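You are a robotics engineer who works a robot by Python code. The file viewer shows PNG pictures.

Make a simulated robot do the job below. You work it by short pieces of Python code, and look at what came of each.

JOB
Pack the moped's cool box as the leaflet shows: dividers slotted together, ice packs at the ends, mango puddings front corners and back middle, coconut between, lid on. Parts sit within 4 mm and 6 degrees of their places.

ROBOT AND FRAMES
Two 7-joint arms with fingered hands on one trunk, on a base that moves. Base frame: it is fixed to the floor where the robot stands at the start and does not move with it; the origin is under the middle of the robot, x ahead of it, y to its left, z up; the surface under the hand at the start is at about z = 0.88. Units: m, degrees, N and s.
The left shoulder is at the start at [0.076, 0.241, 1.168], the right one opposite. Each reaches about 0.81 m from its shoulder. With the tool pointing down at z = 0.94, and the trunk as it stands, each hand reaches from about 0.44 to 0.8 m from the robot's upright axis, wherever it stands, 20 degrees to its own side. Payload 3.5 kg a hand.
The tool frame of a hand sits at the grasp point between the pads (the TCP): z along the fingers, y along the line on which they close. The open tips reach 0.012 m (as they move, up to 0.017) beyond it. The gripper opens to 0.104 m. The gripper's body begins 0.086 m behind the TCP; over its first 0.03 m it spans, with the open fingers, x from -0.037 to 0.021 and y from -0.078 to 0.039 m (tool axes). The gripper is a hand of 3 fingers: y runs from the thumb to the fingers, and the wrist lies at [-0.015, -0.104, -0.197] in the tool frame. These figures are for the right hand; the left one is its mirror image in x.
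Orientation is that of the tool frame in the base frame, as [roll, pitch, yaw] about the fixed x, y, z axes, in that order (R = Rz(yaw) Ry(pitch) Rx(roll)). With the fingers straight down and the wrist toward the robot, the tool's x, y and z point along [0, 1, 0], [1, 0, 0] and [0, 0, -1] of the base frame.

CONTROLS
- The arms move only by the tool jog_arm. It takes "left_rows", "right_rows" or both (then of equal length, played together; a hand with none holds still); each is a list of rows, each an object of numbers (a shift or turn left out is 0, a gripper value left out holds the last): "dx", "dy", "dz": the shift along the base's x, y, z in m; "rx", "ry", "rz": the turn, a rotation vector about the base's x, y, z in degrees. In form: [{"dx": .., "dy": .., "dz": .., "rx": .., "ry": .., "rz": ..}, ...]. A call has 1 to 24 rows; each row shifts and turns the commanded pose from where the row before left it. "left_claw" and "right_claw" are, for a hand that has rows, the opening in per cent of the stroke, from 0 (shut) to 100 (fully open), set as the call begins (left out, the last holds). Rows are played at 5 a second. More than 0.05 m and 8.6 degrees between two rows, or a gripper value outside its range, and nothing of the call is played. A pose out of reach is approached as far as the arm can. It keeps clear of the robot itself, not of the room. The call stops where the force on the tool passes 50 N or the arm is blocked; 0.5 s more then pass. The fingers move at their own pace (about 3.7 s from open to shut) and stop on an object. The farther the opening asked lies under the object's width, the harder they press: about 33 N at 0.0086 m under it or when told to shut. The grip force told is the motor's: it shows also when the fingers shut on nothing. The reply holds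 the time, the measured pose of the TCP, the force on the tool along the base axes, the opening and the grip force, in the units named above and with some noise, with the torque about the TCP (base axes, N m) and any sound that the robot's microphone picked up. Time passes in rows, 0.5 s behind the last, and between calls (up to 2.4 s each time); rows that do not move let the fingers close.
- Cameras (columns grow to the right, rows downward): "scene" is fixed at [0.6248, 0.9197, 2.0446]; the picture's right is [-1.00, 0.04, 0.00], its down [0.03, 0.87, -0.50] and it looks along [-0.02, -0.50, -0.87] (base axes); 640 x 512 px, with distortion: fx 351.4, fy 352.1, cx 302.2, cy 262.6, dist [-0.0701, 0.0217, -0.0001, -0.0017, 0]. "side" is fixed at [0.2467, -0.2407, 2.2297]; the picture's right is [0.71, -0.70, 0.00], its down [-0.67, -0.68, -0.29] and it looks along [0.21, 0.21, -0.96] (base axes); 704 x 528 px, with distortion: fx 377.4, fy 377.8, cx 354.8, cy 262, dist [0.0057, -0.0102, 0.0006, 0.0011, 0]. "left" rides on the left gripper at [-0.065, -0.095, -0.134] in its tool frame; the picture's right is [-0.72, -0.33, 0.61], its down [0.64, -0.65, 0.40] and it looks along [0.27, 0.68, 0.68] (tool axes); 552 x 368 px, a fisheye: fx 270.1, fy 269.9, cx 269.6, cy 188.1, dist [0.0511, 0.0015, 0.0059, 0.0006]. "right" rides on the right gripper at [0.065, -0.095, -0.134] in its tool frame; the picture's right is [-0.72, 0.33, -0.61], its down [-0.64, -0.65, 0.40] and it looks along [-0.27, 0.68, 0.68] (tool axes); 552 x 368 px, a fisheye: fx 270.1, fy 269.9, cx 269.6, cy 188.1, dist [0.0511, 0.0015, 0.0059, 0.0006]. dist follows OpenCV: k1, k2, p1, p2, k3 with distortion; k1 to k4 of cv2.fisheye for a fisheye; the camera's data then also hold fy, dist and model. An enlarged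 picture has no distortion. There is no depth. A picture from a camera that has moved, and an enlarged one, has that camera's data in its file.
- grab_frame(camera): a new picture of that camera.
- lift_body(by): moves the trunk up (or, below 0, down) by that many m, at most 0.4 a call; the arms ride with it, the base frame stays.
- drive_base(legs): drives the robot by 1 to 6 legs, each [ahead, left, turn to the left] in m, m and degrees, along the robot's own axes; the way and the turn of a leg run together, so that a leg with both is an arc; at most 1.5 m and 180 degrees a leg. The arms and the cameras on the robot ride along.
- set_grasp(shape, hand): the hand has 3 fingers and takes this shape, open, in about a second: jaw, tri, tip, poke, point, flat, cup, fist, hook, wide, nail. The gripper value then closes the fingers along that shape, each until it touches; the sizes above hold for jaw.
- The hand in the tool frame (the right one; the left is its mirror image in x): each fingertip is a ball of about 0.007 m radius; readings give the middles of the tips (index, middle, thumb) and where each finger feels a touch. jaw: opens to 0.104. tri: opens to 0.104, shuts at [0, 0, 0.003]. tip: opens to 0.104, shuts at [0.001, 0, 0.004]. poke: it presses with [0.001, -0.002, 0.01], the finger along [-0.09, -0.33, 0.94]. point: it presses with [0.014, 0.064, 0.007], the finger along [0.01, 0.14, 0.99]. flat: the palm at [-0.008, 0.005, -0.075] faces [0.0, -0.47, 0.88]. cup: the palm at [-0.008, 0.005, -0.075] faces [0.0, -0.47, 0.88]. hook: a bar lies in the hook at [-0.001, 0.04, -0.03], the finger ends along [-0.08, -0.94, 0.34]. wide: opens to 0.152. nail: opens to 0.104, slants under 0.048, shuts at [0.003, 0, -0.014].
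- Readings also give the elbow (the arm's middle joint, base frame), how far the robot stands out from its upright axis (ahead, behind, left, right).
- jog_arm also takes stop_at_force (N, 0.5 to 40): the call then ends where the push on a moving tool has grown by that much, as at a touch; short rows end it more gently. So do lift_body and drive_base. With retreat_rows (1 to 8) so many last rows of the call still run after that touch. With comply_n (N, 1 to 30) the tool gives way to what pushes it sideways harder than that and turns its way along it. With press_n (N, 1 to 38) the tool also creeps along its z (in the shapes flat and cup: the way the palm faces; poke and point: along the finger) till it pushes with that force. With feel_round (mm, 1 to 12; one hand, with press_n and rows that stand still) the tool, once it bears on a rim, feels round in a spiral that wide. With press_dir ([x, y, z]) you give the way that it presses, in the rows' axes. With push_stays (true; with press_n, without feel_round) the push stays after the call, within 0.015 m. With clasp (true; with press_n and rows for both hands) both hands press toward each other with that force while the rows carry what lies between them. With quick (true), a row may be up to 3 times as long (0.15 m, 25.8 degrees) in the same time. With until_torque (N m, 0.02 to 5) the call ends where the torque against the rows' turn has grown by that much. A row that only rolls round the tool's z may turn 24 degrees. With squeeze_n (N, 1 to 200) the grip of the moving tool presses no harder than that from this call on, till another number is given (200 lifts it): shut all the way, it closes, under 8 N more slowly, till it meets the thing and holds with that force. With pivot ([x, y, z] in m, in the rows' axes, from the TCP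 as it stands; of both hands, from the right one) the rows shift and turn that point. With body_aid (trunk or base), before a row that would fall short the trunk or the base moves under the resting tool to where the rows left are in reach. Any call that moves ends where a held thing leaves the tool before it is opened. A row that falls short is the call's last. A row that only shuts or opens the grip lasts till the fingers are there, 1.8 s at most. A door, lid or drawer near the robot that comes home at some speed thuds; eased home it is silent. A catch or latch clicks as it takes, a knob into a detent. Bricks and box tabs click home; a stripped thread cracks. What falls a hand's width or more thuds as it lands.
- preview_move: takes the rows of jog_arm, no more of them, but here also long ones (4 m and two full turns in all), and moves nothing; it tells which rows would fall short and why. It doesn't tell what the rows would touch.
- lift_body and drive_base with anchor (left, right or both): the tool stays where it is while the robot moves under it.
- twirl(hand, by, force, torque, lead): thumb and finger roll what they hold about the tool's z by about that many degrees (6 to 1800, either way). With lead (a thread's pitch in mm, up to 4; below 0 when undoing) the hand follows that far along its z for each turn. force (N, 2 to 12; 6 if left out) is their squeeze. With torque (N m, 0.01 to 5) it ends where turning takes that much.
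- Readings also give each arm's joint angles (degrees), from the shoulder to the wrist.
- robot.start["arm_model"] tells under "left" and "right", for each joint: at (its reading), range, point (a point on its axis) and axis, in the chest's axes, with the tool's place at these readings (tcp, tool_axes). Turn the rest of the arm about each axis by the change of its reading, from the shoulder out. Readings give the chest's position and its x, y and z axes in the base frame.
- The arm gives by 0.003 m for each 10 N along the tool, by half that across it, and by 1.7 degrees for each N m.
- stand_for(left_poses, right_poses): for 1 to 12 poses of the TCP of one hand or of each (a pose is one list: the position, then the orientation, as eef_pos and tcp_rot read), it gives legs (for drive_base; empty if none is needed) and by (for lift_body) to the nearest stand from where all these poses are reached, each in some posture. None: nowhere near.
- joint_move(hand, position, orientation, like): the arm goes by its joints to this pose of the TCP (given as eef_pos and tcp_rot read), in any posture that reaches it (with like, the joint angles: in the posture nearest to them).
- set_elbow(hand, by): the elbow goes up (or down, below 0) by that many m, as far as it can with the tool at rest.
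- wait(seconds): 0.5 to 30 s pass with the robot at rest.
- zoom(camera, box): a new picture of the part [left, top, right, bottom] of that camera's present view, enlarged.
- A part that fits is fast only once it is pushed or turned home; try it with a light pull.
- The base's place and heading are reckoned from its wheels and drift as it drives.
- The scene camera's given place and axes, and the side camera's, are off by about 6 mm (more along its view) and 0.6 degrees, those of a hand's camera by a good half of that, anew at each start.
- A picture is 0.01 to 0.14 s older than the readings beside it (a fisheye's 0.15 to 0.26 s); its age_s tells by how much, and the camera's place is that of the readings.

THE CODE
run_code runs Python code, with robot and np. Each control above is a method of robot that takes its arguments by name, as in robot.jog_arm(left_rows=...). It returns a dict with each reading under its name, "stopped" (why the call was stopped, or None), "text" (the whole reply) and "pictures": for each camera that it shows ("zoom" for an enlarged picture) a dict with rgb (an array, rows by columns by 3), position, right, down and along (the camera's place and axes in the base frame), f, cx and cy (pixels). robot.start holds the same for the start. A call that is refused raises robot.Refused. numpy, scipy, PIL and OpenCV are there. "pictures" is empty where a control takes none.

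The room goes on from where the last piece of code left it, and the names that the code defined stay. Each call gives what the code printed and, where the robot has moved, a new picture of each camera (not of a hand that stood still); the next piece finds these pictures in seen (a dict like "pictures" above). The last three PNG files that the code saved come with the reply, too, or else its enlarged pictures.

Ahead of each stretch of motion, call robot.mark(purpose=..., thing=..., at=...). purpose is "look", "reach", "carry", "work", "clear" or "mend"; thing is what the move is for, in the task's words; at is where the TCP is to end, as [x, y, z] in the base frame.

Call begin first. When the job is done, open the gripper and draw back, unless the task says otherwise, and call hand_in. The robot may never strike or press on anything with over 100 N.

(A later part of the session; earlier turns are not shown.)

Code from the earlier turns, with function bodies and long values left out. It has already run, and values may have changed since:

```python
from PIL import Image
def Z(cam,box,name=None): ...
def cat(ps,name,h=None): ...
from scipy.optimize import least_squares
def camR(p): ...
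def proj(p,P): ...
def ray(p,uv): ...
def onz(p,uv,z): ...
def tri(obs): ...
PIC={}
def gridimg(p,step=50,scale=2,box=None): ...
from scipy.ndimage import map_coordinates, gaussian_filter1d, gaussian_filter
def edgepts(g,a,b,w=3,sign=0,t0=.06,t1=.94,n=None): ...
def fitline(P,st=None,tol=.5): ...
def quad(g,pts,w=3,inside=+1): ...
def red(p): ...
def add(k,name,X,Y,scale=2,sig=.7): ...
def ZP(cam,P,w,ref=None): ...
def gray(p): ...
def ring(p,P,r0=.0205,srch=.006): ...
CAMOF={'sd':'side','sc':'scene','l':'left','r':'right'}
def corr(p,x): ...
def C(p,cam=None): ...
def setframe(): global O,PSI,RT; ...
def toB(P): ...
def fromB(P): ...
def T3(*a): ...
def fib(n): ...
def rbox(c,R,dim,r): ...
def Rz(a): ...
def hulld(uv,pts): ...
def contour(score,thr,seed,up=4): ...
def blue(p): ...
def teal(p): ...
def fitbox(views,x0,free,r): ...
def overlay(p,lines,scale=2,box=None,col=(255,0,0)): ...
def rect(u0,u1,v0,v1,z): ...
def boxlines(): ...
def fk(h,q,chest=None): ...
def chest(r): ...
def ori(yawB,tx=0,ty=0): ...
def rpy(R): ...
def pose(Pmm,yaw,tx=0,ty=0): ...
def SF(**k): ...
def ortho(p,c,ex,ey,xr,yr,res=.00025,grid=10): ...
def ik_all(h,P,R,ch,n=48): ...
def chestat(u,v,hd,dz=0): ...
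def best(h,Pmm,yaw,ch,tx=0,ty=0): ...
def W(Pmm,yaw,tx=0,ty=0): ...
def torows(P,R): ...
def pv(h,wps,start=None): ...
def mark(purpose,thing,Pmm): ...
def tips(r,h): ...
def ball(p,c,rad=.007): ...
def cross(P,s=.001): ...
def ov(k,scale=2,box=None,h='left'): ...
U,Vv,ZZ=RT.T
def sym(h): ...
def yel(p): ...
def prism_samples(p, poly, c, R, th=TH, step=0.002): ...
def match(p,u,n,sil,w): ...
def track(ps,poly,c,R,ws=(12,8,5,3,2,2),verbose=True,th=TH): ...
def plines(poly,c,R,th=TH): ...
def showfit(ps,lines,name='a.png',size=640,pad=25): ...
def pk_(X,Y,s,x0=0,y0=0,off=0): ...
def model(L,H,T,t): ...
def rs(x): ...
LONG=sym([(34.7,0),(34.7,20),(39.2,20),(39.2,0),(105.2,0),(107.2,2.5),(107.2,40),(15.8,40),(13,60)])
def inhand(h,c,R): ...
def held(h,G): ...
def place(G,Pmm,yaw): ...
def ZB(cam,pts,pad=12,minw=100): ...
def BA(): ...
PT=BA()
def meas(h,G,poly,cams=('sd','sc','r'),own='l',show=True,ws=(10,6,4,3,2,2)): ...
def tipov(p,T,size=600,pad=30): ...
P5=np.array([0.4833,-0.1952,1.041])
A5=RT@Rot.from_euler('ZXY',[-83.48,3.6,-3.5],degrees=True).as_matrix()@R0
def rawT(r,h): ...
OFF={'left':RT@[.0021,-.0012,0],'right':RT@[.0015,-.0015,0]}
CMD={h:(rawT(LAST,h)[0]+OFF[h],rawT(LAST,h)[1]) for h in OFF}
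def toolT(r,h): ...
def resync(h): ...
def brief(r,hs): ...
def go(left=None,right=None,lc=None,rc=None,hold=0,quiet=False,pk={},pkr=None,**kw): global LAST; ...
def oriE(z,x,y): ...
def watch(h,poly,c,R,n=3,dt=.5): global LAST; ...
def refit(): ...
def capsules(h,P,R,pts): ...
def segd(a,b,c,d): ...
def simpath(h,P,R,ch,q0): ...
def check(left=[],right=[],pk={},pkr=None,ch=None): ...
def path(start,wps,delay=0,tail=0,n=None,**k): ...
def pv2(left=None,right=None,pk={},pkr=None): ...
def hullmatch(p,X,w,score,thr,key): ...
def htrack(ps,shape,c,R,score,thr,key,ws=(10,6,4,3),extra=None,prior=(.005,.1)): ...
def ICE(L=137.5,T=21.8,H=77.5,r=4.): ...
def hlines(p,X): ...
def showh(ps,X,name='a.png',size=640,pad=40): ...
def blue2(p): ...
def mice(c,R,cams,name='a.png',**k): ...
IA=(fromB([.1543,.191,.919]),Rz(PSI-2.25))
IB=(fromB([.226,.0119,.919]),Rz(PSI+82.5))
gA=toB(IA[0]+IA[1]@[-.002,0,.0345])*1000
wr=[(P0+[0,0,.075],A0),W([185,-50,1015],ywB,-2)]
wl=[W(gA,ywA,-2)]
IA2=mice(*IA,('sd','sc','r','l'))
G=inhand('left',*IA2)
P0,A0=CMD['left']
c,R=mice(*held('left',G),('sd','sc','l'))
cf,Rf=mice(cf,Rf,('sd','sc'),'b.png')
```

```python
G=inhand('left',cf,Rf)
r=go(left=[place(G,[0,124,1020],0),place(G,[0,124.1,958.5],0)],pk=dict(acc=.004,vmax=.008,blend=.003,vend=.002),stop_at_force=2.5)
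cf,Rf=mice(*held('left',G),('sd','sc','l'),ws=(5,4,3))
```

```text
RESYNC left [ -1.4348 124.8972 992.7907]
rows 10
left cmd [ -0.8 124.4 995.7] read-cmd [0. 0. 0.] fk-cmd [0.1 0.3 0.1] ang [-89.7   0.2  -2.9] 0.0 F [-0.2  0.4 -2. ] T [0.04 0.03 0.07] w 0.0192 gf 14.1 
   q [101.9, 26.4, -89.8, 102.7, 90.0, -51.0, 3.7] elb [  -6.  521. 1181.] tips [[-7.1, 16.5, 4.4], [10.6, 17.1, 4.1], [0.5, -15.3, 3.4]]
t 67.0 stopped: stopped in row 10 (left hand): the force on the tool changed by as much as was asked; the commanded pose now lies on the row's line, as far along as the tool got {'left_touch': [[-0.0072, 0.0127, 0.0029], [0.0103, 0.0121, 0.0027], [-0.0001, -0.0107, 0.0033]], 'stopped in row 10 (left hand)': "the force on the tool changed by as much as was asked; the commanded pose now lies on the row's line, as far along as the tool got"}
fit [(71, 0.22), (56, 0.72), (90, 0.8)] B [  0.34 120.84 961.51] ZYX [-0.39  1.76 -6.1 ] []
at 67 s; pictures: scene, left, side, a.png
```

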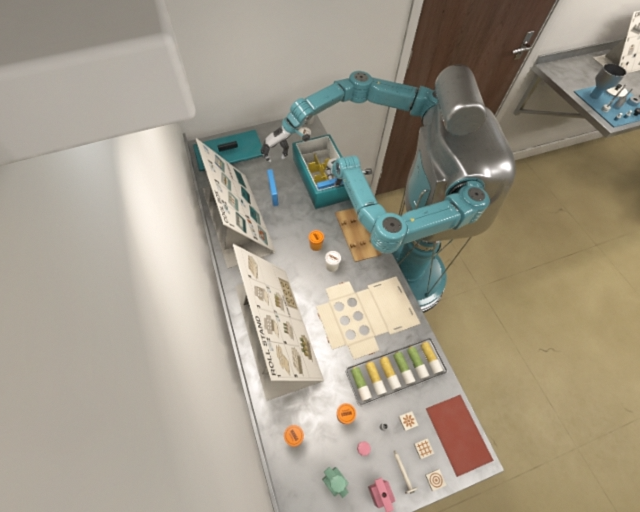

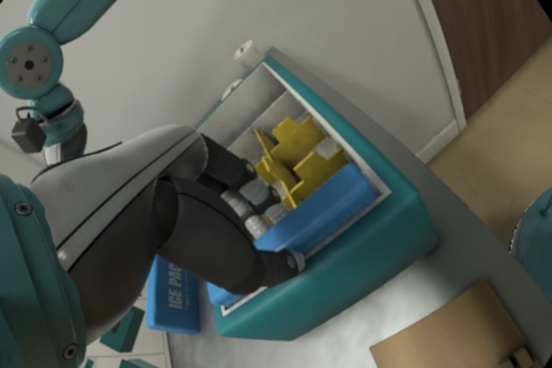

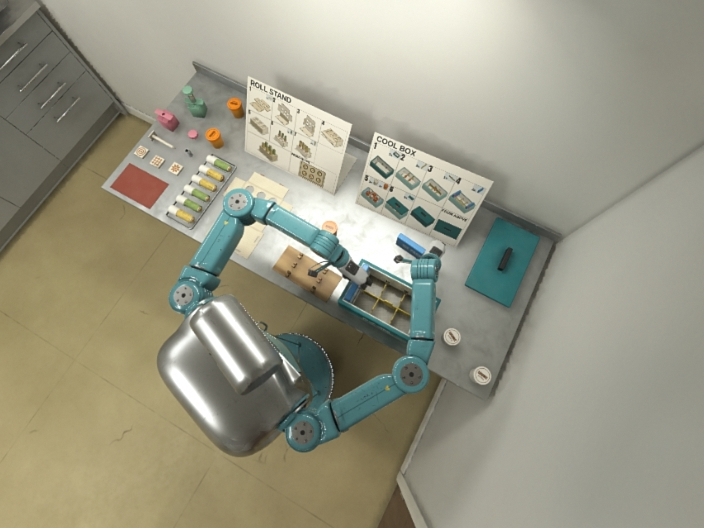

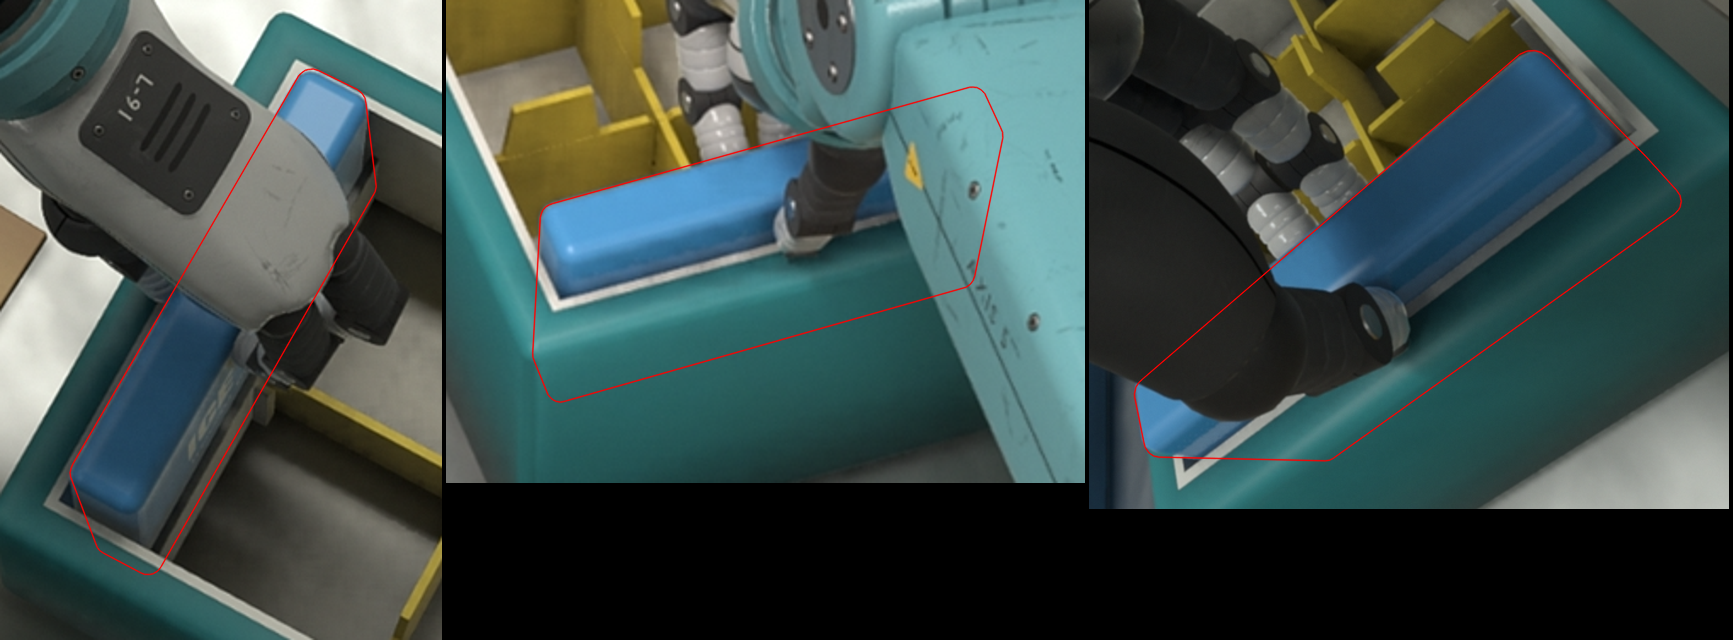

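```python
th_=np.linspace(0,2*np.pi,72,endpoint=False)
def CUP(rl=27.3,hl=10.,rb=22.,H=65.,rt=25.5):
    return np.vstack([np.c_[r*np.cos(th_),r*np.sin(th_),np.full(72,z)] for r,z in[(rl-1.2,0),(rl,-1.5),(rl,-hl),(rb,-H+2),(rb-1.5,-H)]])/1000
P,R=CMD['right'];pts=np.array([P+R@[0,y,z] for y in(-.06,.07) for z in(-.09,.02)])
for s in('sc','sd','r'): PIC[s+'_7']=ZB(CAMOF[s],pts,minw=100 if s!='r' else 60)
def crop(k,pts,size=900):
    uv=proj(C(k),pts);H,Wd=PIC[k]['rgb'].shape[:2];b=[int(max(0,uv[:,0].min()-20)),int(max(0,uv[:,1].min()-20)),int(min(Wd,uv[:,0].max()+20)),int(min(H,uv[:,1].max()+20))];print(k,b);return b
cat([gridimg(PIC['sc_7'],scale=3,box=crop('sc_7',pts)),gridimg(PIC['r_7'],scale=2)],'a.png')
Image.fromarray(gridimg(PIC['sd_7'],scale=3,box=crop('sd_7',pts))).save('b.png')
p=C('l_5b');d=PT['c3']-p['position'];d[2]=0;d/=np.linalg.norm(d);ex=np.cross(d,[0,0,1])
a=ortho(p,PT['c3'],ex,-ZZ,(-45,45),(-25,80),res=.000125)
p=C('sd_m3');d=PT['m3']-p['position'];d[2]=0;d/=np.linalg.norm(d);ex=np.cross(d,[0,0,1])
b=ortho(p,PT['m3'],ex,-ZZ,(-45,45),(-35,95),res=.000125)
cat([a,b],'c.png')
```

```text
sc_7 [195, 160, 447, 358]
sd_7 [239, 105, 473, 428]
at 67 s; pictures: a.png, b.png, c.png
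```

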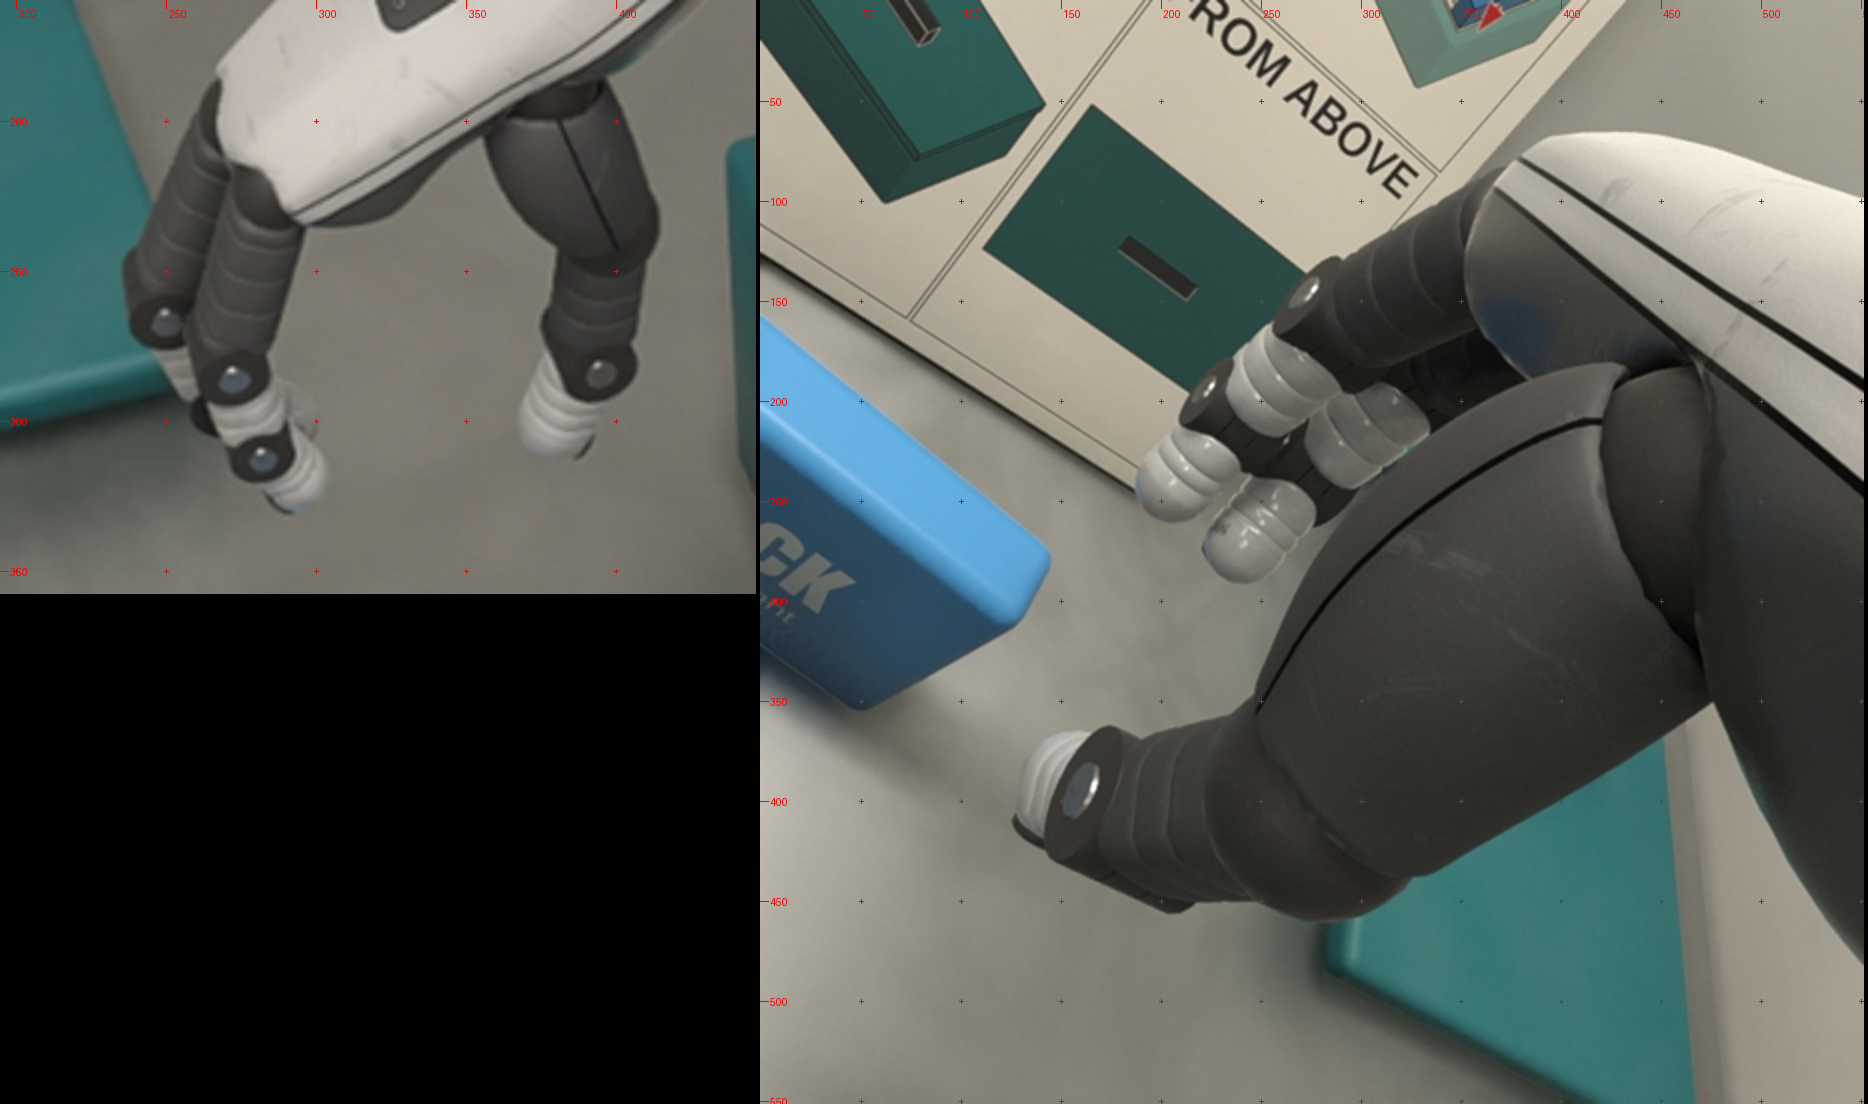

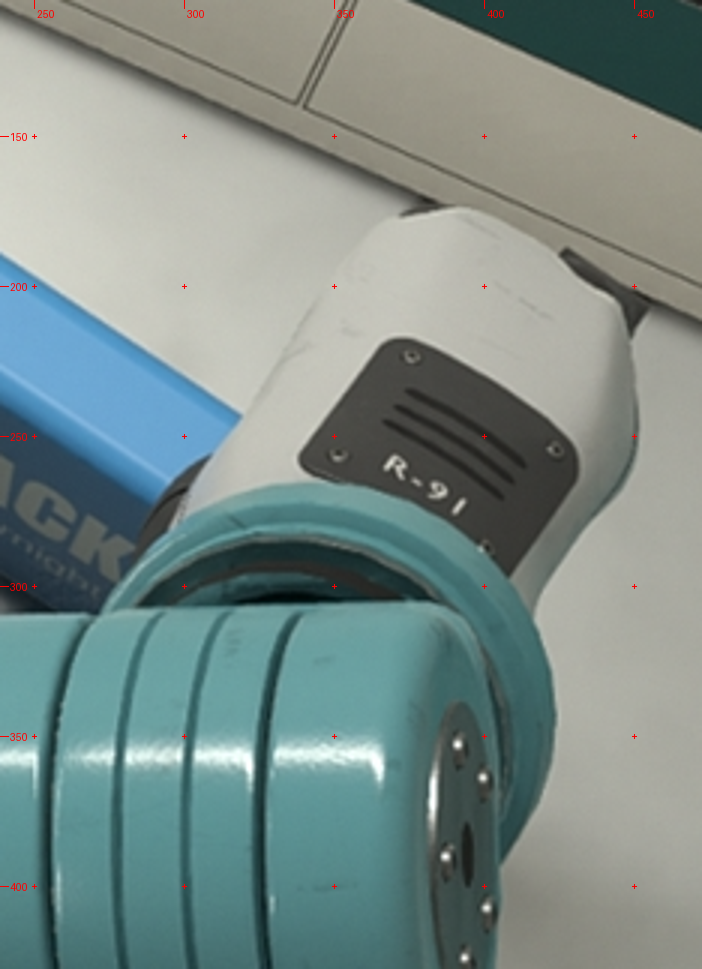

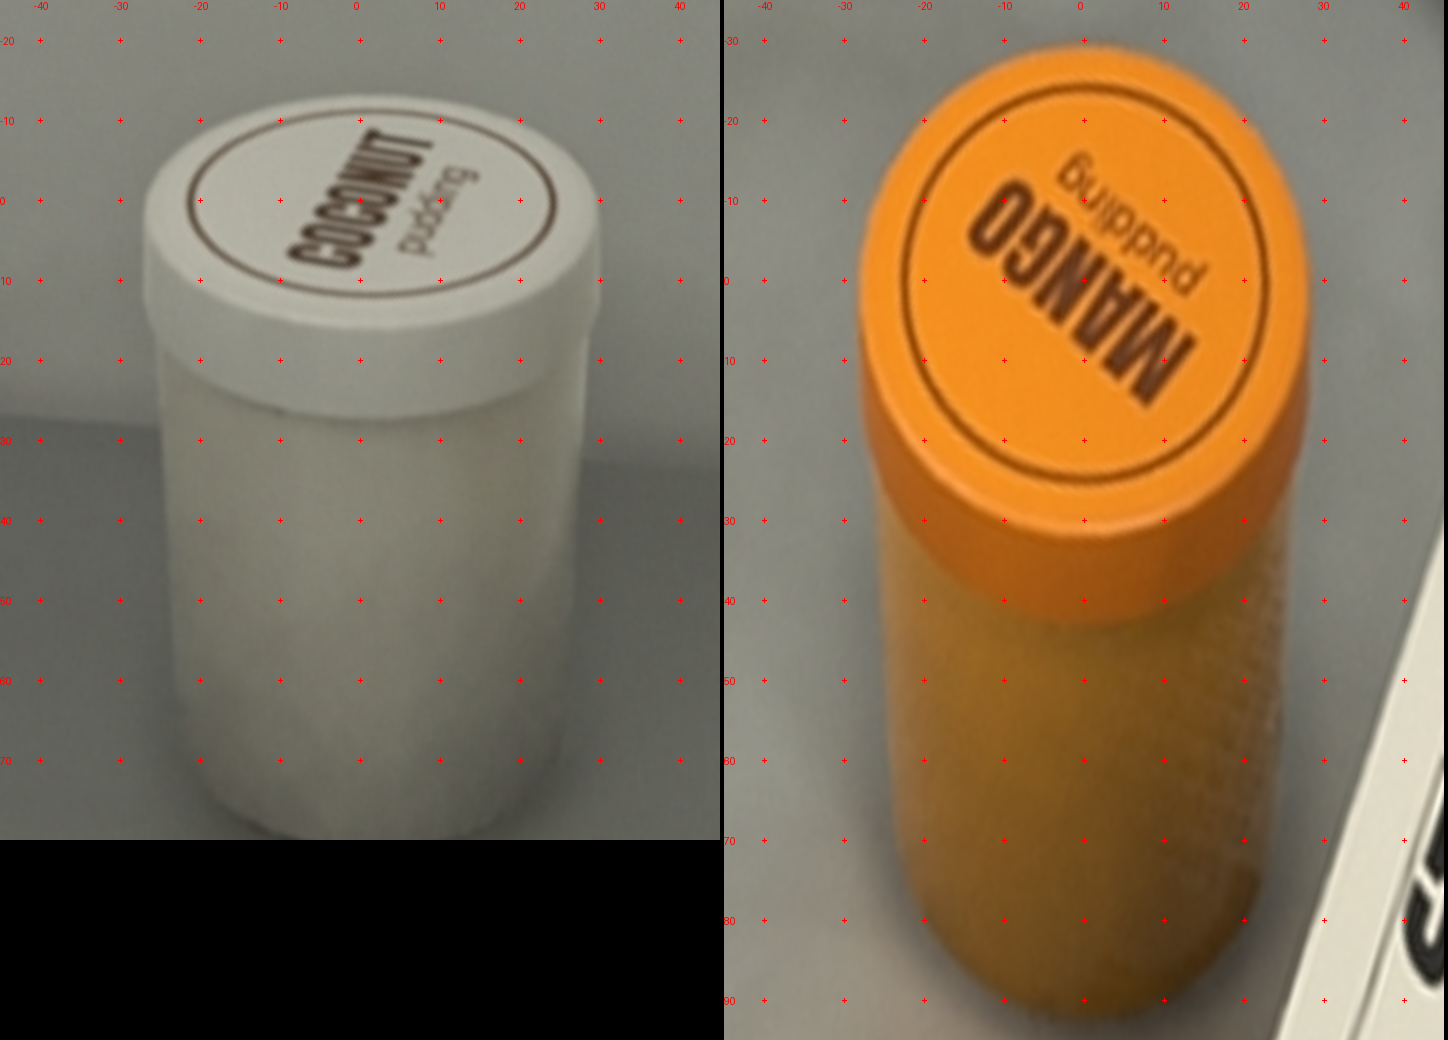

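```python
P,R=CMD['right']
for n,a,b in[('iPIP',(233,381),(1304,293)),('iDIP',(262,459),(1206,392)),('tIP',(601,373),(1080,791)),('itip',(299,484),(1170,487))]:
    ob=[(C('sc_7'),pk_(*a,3,195,160)),(C('r_7'),pk_(*b,2,off=760))];X=tri(ob);print(n,(R.T@(X-P)*1000).round(1),[np.linalg.norm(proj(p,X)[0]-u).round(1) for p,u in ob])
a=ortho(C('sc_7'),P+R[:,0]*.0,-R[:,1],R[:,2],(-70,70),(-90,30),res=.00015)
b=ortho(C('r_7'),P+R[:,0]*.012,-R[:,1],R[:,2],(-70,70),(-90,30),res=.00015)
cat([a,b],'a.png')
P,R=CMD['left'];pts=np.array([P+R@[0,y,z] for y in(-.06,.07) for z in(-.09,.02)])
p=C(ZB('scene',pts))
a=ortho(p,P-R[:,1]*.027,-R[:,0],R[:,2],(-40,40),(-70,30),res=.00015)
b=ortho(C('sc_5'),P5+OFF['left']-A5[:,1]*.021,-A5[:,0],A5[:,2],(-40,40),(-70,30),res=.00015)
c_=ortho(C('sc_5'),P5+OFF['left']+A5[:,1]*.02,-A5[:,0],A5[:,2],(-40,40),(-70,30),res=.00015)
cat([a,b,c_],'b.png')
import os;print([f for f in sorted(os.listdir('.')) if 'left' in f][-12:])
```

```text
iPIP [ 14.9  41.2 -34.3] [np.float64(0.2), np.float64(0.4)]
iDIP [12.  36.2 -8.9] [np.float64(0.1), np.float64(0.1)]
tIP [  6.  -37.8 -15.5] [np.float64(0.5), np.float64(1.2)]
itip [ 3.9 28.2  6.9] [np.float64(0.5), np.float64(0.9)]
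[]
at 67 s; pictures: a.png, b.png
```

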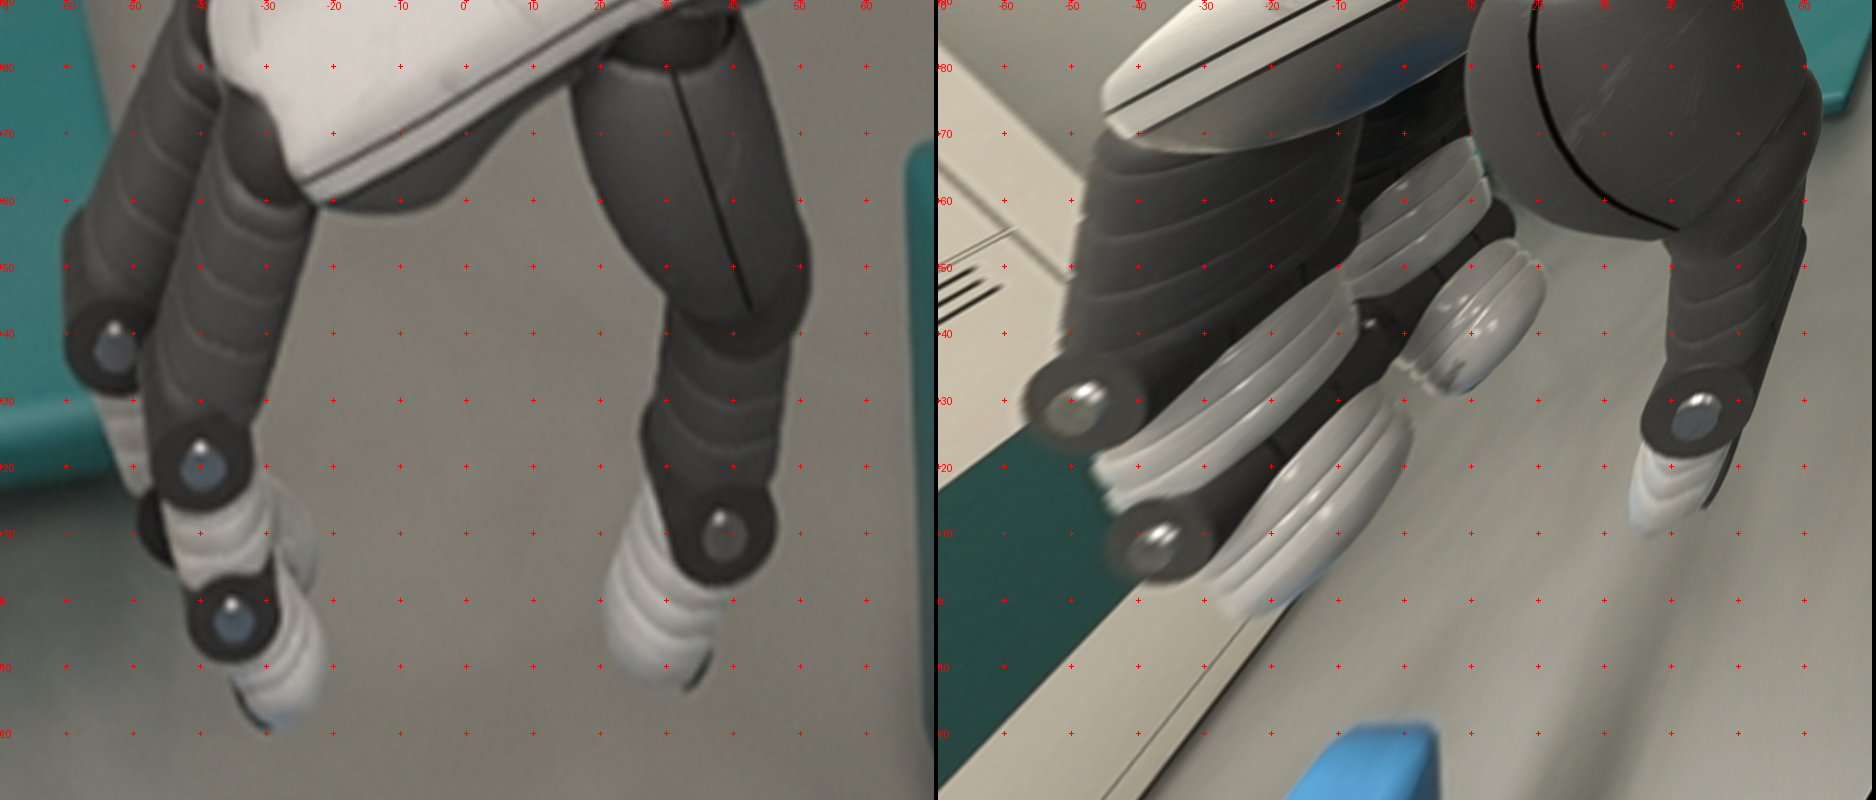

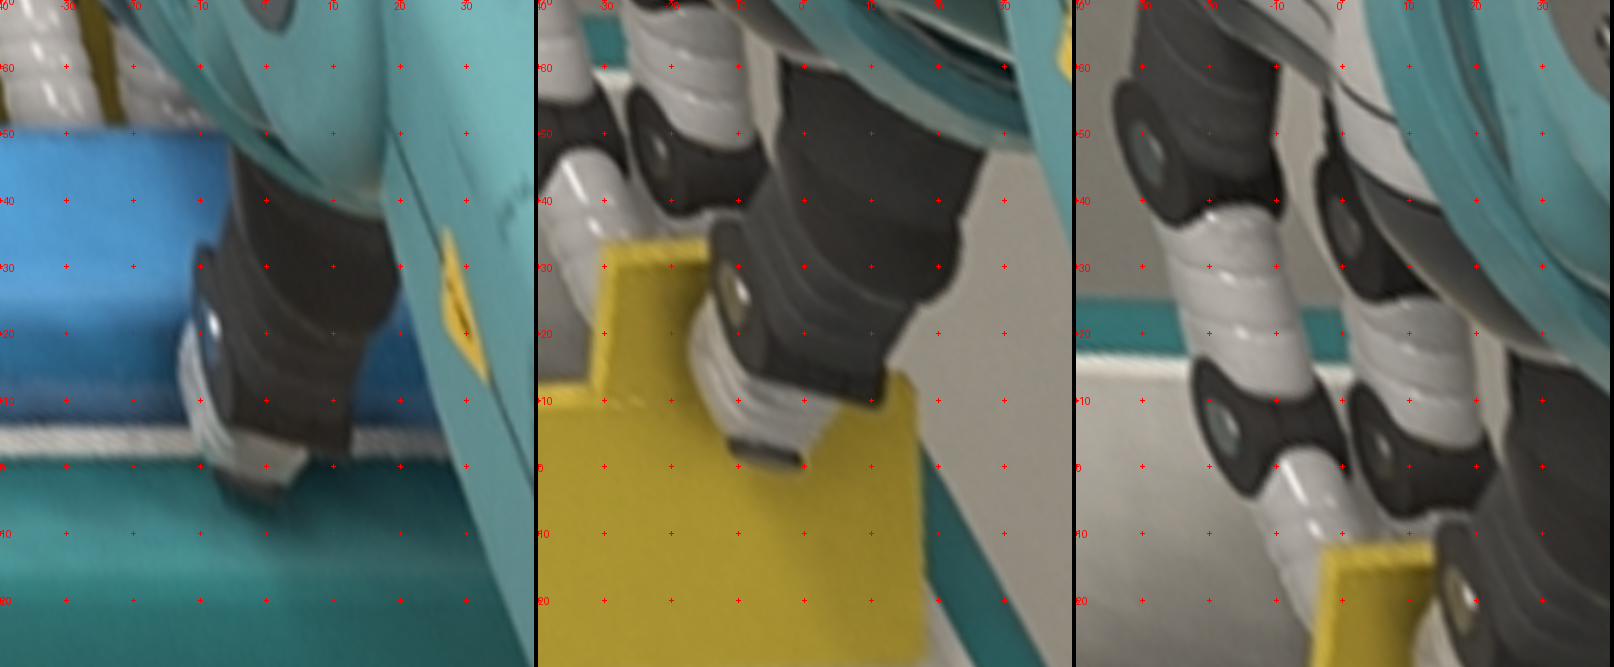

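```python
mark('clear','ice pack',[0,124,1020])
r=go(left=[],lc=30,hold=1)
print([l for l in r['text'].split('\n') if 'sound' in l or 'hear' in l])
X=ICE()@RT.T+fromB([0,.124,.9315]);ps=[C(ZB(c,X[::30])) for c in('side','scene','left')];showh(ps,X)
```

```text
rows 1
left cmd [ -0.8 124.4 995.7] read-cmd [ 0.1 -0.1  0.2] fk-cmd [ 0.4  0.9 -0.5] ang [-89.7   0.4  -2.9] 0.2 F [ 0.2 -0.2 -0.1] T [-0.    0.03  0.01] w 0.0321 gf 0.1 
   q [101.8, 26.5, -89.8, 102.7, 90.0, -51.0, 3.7] elb [  -6.  521. 1181.] tips [[-6.5, 22.2, 3.9], [11.2, 21.6, 4.4], [0.1, -23.4, 2.4]]
t 68.3 stopped: None {'left_touch': [None, None, [-0.0041, -0.0273, 0.0115]]}
[]
at 68 s; pictures: scene, left, side, a.png
```

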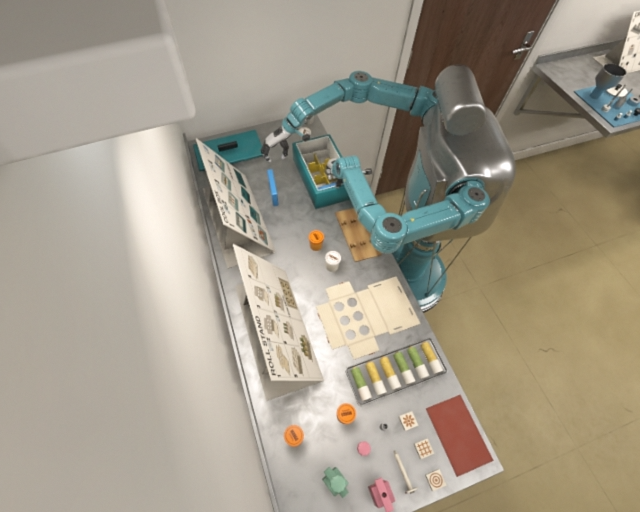

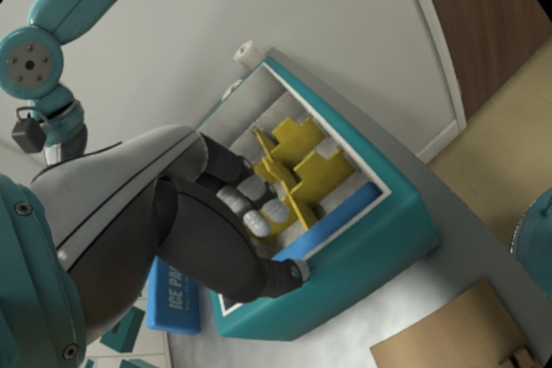

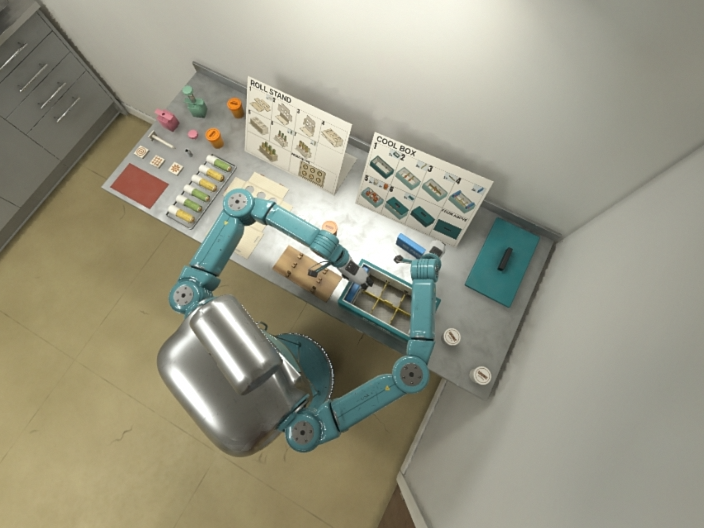

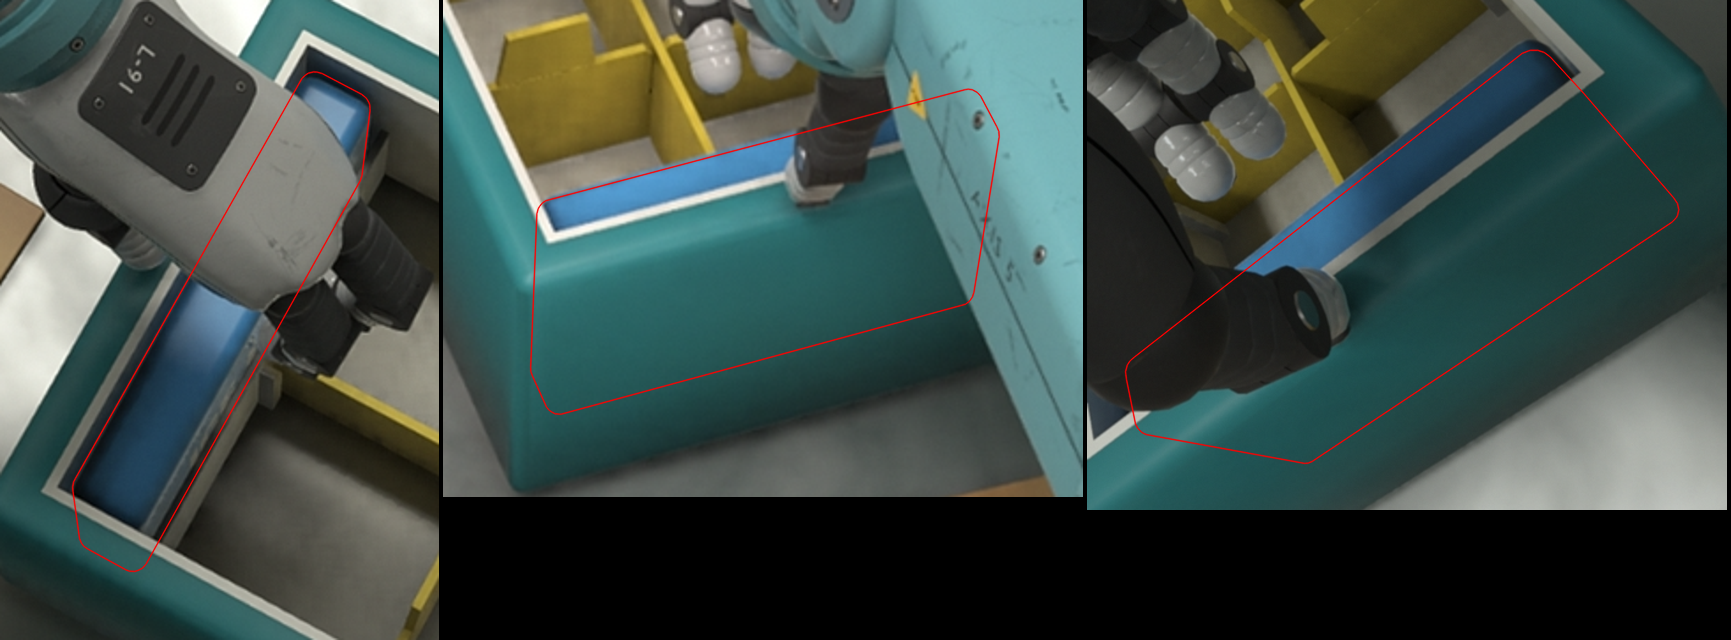

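```python
IB=mice(*IB,('sd','sc','r'),None);IB=(fromB([*toB(IB[0])[:2],.919]),Rz(PSI+82.4))
gB=toB(IB[0]+IB[1]@[.002,.0005,.035])*1000;ywB=-7.6;print(gB)
m1=toB(PT['m1'])*1000
P0,A0=CMD['left']
wl=[(P0+[0,0,.03],A0),W([m1[0],m1[1],1000],-52,15)];wr=[W([gB[0],gB[1],995],ywB,-2),W(gB,ywB,-2)]
mark('reach','ice pack',gB)
r=go(left=wl,right=wr,lc=70,pk=dict(blend=.02,tail=2),pkr=dict(blend=.02,acc=.008,delay=3))
r=go(right=[],rc=0,hold=2,squeeze_n=14)
IB2=mice(*IB,('sd','sc','r'))
```

```text
fit [(150, 1.8), (220, 0.51), (175, 0.32)] B [225.57  11.54 917.12] ZYX [82.33  0.14  0.92] []
[225.3429  13.5849 954.    ]
rows 11
left cmd [ 142.7  316.5 1000. ] read-cmd [ 0.6  1.3 -0.8] fk-cmd [-0.1  1.9 -1.1] ang [-51.9   0.3  15.3] 0.44 F [-0.1 -0.7 -0.5] T [-0.03  0.02  0.  ] w 0.0708 gf 0.0 
   q [108.0, 42.5, -94.0, 90.1, 91.8, -71.0, 12.5] elb [ -28.  603. 1205.] tips [[-6.1, 42.8, 3.9], [11.2, 43.3, 4.1], [0.5, -44.2, 3.2]]
right cmd [225.3  13.6 954. ] read-cmd [-0.  -2.3  0.9] fk-cmd [ 0.7 -1.1  1. ] ang [-7.6 -0.1 -2.1] 0.14 F [0.2 0.7 0.6] T [-0.01 -0.01  0.03] w 0.0405 gf 0.0 
   q [97.2, 8.3, -90.6, 47.0, 66.7, -55.2, 37.6] elb [-155.  -66. 1157.] tips [[6.2, 28.0, 4.7], [-11.3, 27.5, 4.7], [-1.0, -28.9, 2.6]]
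t 70.8 stopped: None {}
rows 2
right cmd [225.3  13.6 954. ] read-cmd [-0.2 -2.3  1.1] fk-cmd [ 0.7 -1.1  1. ] ang [-7.6 -0.1 -2.1] 0.14 F [0.3 0.1 0.3] T [-0.02 -0.02  0.02] w 0.0184 gf 13.7 
   q [97.2, 8.3, -90.6, 47.0, 66.7, -55.2, 37.5] elb [-155.  -66. 1157.] tips [[6.2, 14.7, 4.2], [-11.0, 15.2, 4.2], [0.8, -16.6, 3.3]]
t 72.7 stopped: None {'right_touch': [[0.0065, 0.0108, 0.0036], [-0.0111, 0.0114, 0.0034], [0.0, -0.0117, 0.0032]]}
fit [(115, 0.5), (189, 0.59), (143, 0.23)] B [224.87  11.59 918.87] ZYX [81.99 -0.03 -0.38] []
at 73 s; pictures: scene, right, left, side, a.png
```

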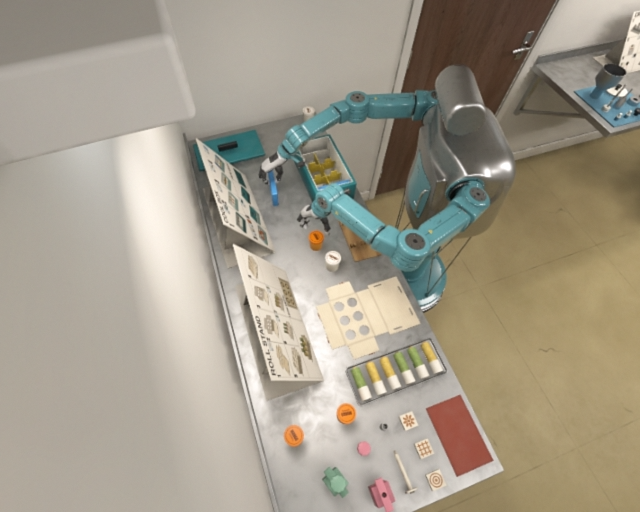

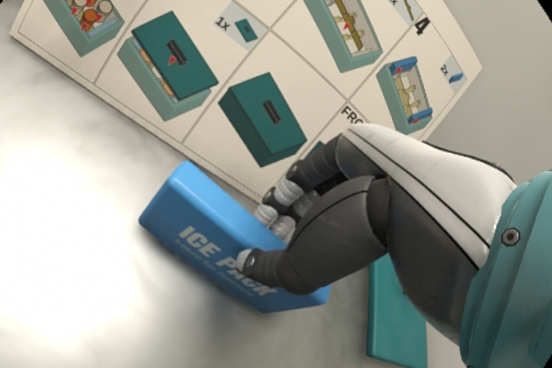

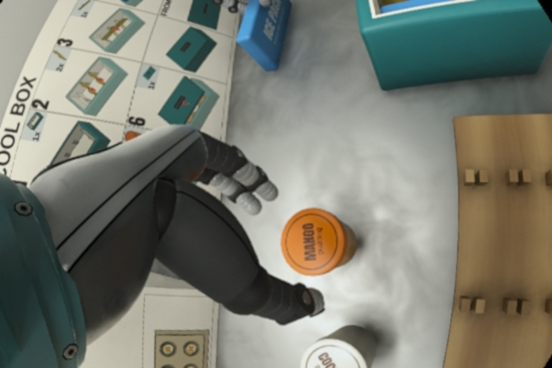

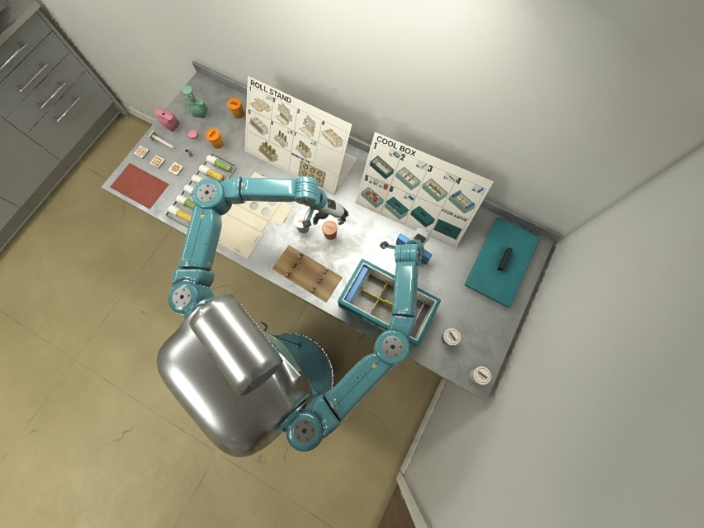

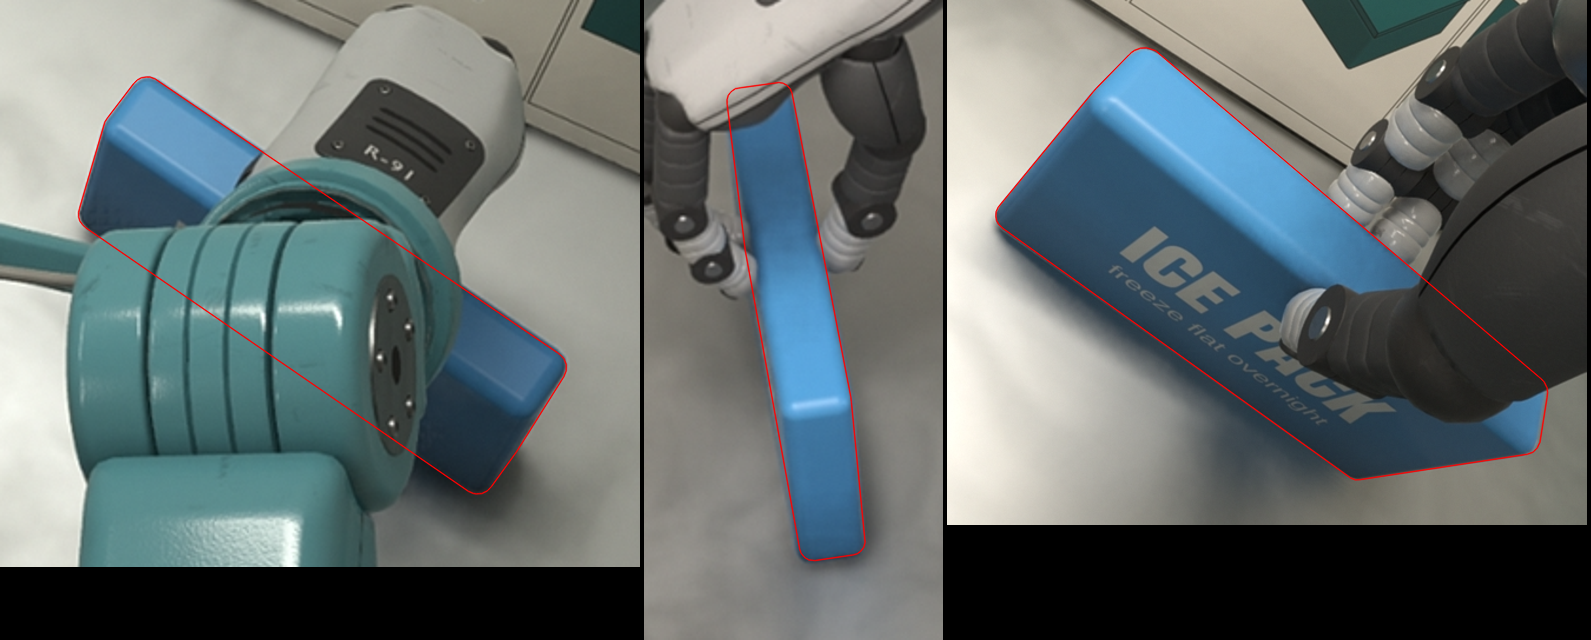

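```python
RIMH=toB(PT['rimBL'])*1000
def boxpose(cams=('side','scene'),x0=(0,0,0),verbose=True):
    K=np.array([[1,1,1],[1,-1,1],[-1,-1,1],[-1,1,1]])*RIMH;x=np.array(x0,float)
    cor=lambda x:fromB((K@Rz(x[2]).T+[x[0],x[1],0])/1000);ps=[C(ZB(c,cor(x),pad=6)) for c in cams]
    for w in(6,2.5):
        D=[]
        for p in ps:
            uv=proj(p,cor(x));g=red(p);T=gaussian_filter(teal(p),1)
            for i in range(4):
                a,b=uv[i],uv[(i+1)%4];t=(b-a)/np.linalg.norm(b-a);nn=np.array([-t[1],t[0]]);sg=np.sign(nn@(uv.mean(0)-a));Pp,st=edgepts(g,a,b,w,sg)
                if len(Pp)==0: continue
                o=Pp-4*sg*nn;ii=Pp+2*sg*nn;k=(st>12)&(map_coordinates(T,o.T[::-1],order=1)>.35)&(map_coordinates(T,ii.T[::-1],order=1)<.15)
                if k.sum()>4: D.append((p,i,Pp[k]))
        def rs(x):
            r=[]
            for p,i,Pp in D:
                a,b=proj(p,cor(x)[[i,(i+1)%4]]);t=(b-a)/np.linalg.norm(b-a);r.append((Pp-a)@[-t[1],t[0]])
            return np.concatenate(r)
        o=least_squares(rs,x,loss='cauchy',f_scale=.5);x=o.x
    if verbose: print('box du,dv,dyaw',x.round(2),len(o.fun),np.median(np.abs(o.fun)).round(2))
    return x
boxpose()
G=inhand('right',*IB2);P0,A0=CMD['right']
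wr=[(P0+[0,0,.118]-U*.025,A0),place(G,[0,-124,1036],180),place(G,[0,-124,1026],180)];pk=dict(blend=[.04,.009],acc=.011,v0=.002)
check([],wr,pk);pv2(None,wr,pk)
```

```text
box du,dv,dyaw [-0.13  0.03 -0.  ] 956 0.2
0 gap 139 (5, 8) wall 312 margins 43 31 elbows [ -25.  601. 1199.] [-156.  -64. 1154.]
1 gap 140 (5, 8) wall 309 margins 43 32 elbows [ -25.  601. 1199.] [-156.  -67. 1159.]
2 gap 144 (5, 8) wall 303 margins 43 33 elbows [ -25.  601. 1199.] [-158.  -73. 1170.]
3 gap 152 (5, 8) wall 296 margins 43 34 elbows [ -25.  601. 1199.] [-161.  -80. 1181.]
4 gap 169 (5, 8) wall 289 margins 43 36 elbows [ -25.  601. 1199.] [-166.  -87. 1198.]
5 gap 197 (3, 8) wall 266 margins 43 40 elbows [ -25.  601. 1199.] [-177. -110. 1204.]
6 gap 220 (8, 8) wall 249 margins 43 44 elbows [ -25.  601. 1199.] [-187. -127. 1204.]
7 gap 240 (5, 6) wall 230 margins 43 48 elbows [ -25.  601. 1199.] [-200. -146. 1202.]
8 gap 244 (5, 6) wall 214 margins 43 50 elbows [ -25.  601. 1199.] [-213. -162. 1199.]
9 gap 249 (5, 6) wall 201 margins 43 49 elbows [ -25.  601. 1199.] [-224. -175. 1196.]
10 gap 256 (5, 6) wall 192 margins 43 47 elbows [ -25.  601. 1199.] [-233. -184. 1193.]
11 gap 265 (5, 6) wall 184 margins 43 44 elbows [ -25.  601. 1199.] [-240. -192. 1191.]
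12 gap 276 (5, 6) wall 180 margins 43 40 elbows [ -25.  601. 1199.] [-246. -196. 1188.]
13 gap 288 (5, 6) wall 176 margins 43 35 elbows [ -25.  601. 1199.] [-249. -200. 1187.]
14 gap 302 (5, 6) wall 175 margins 43 29 elbows [ -25.  601. 1199.] [-251. -201. 1186.]
15 gap 318 (5, 6) wall 171 margins 43 23 elbows [ -25.  601. 1199.] [-252. -202. 1185.]
16 gap 334 (5, 6) wall 160 margins 43 17 elbows [ -25.  601. 1199.] [-253. -202. 1185.]
17 gap 347 (5, 6) wall 153 margins 43 13 elbows [ -25.  601. 1199.] [-252. -202. 1185.]
18 gap 352 (5, 6) wall 151 margins 43 11 elbows [ -25.  601. 1199.] [-251. -201. 1185.]
19 gap 354 (5, 6) wall 150 margins 43 11 elbows [ -25.  601. 1199.] [-254. -204. 1179.]
19 ['every row is in reach']
at 73 s; pictures: scene, side, 401_zoom.png, 403_zoom.png
```

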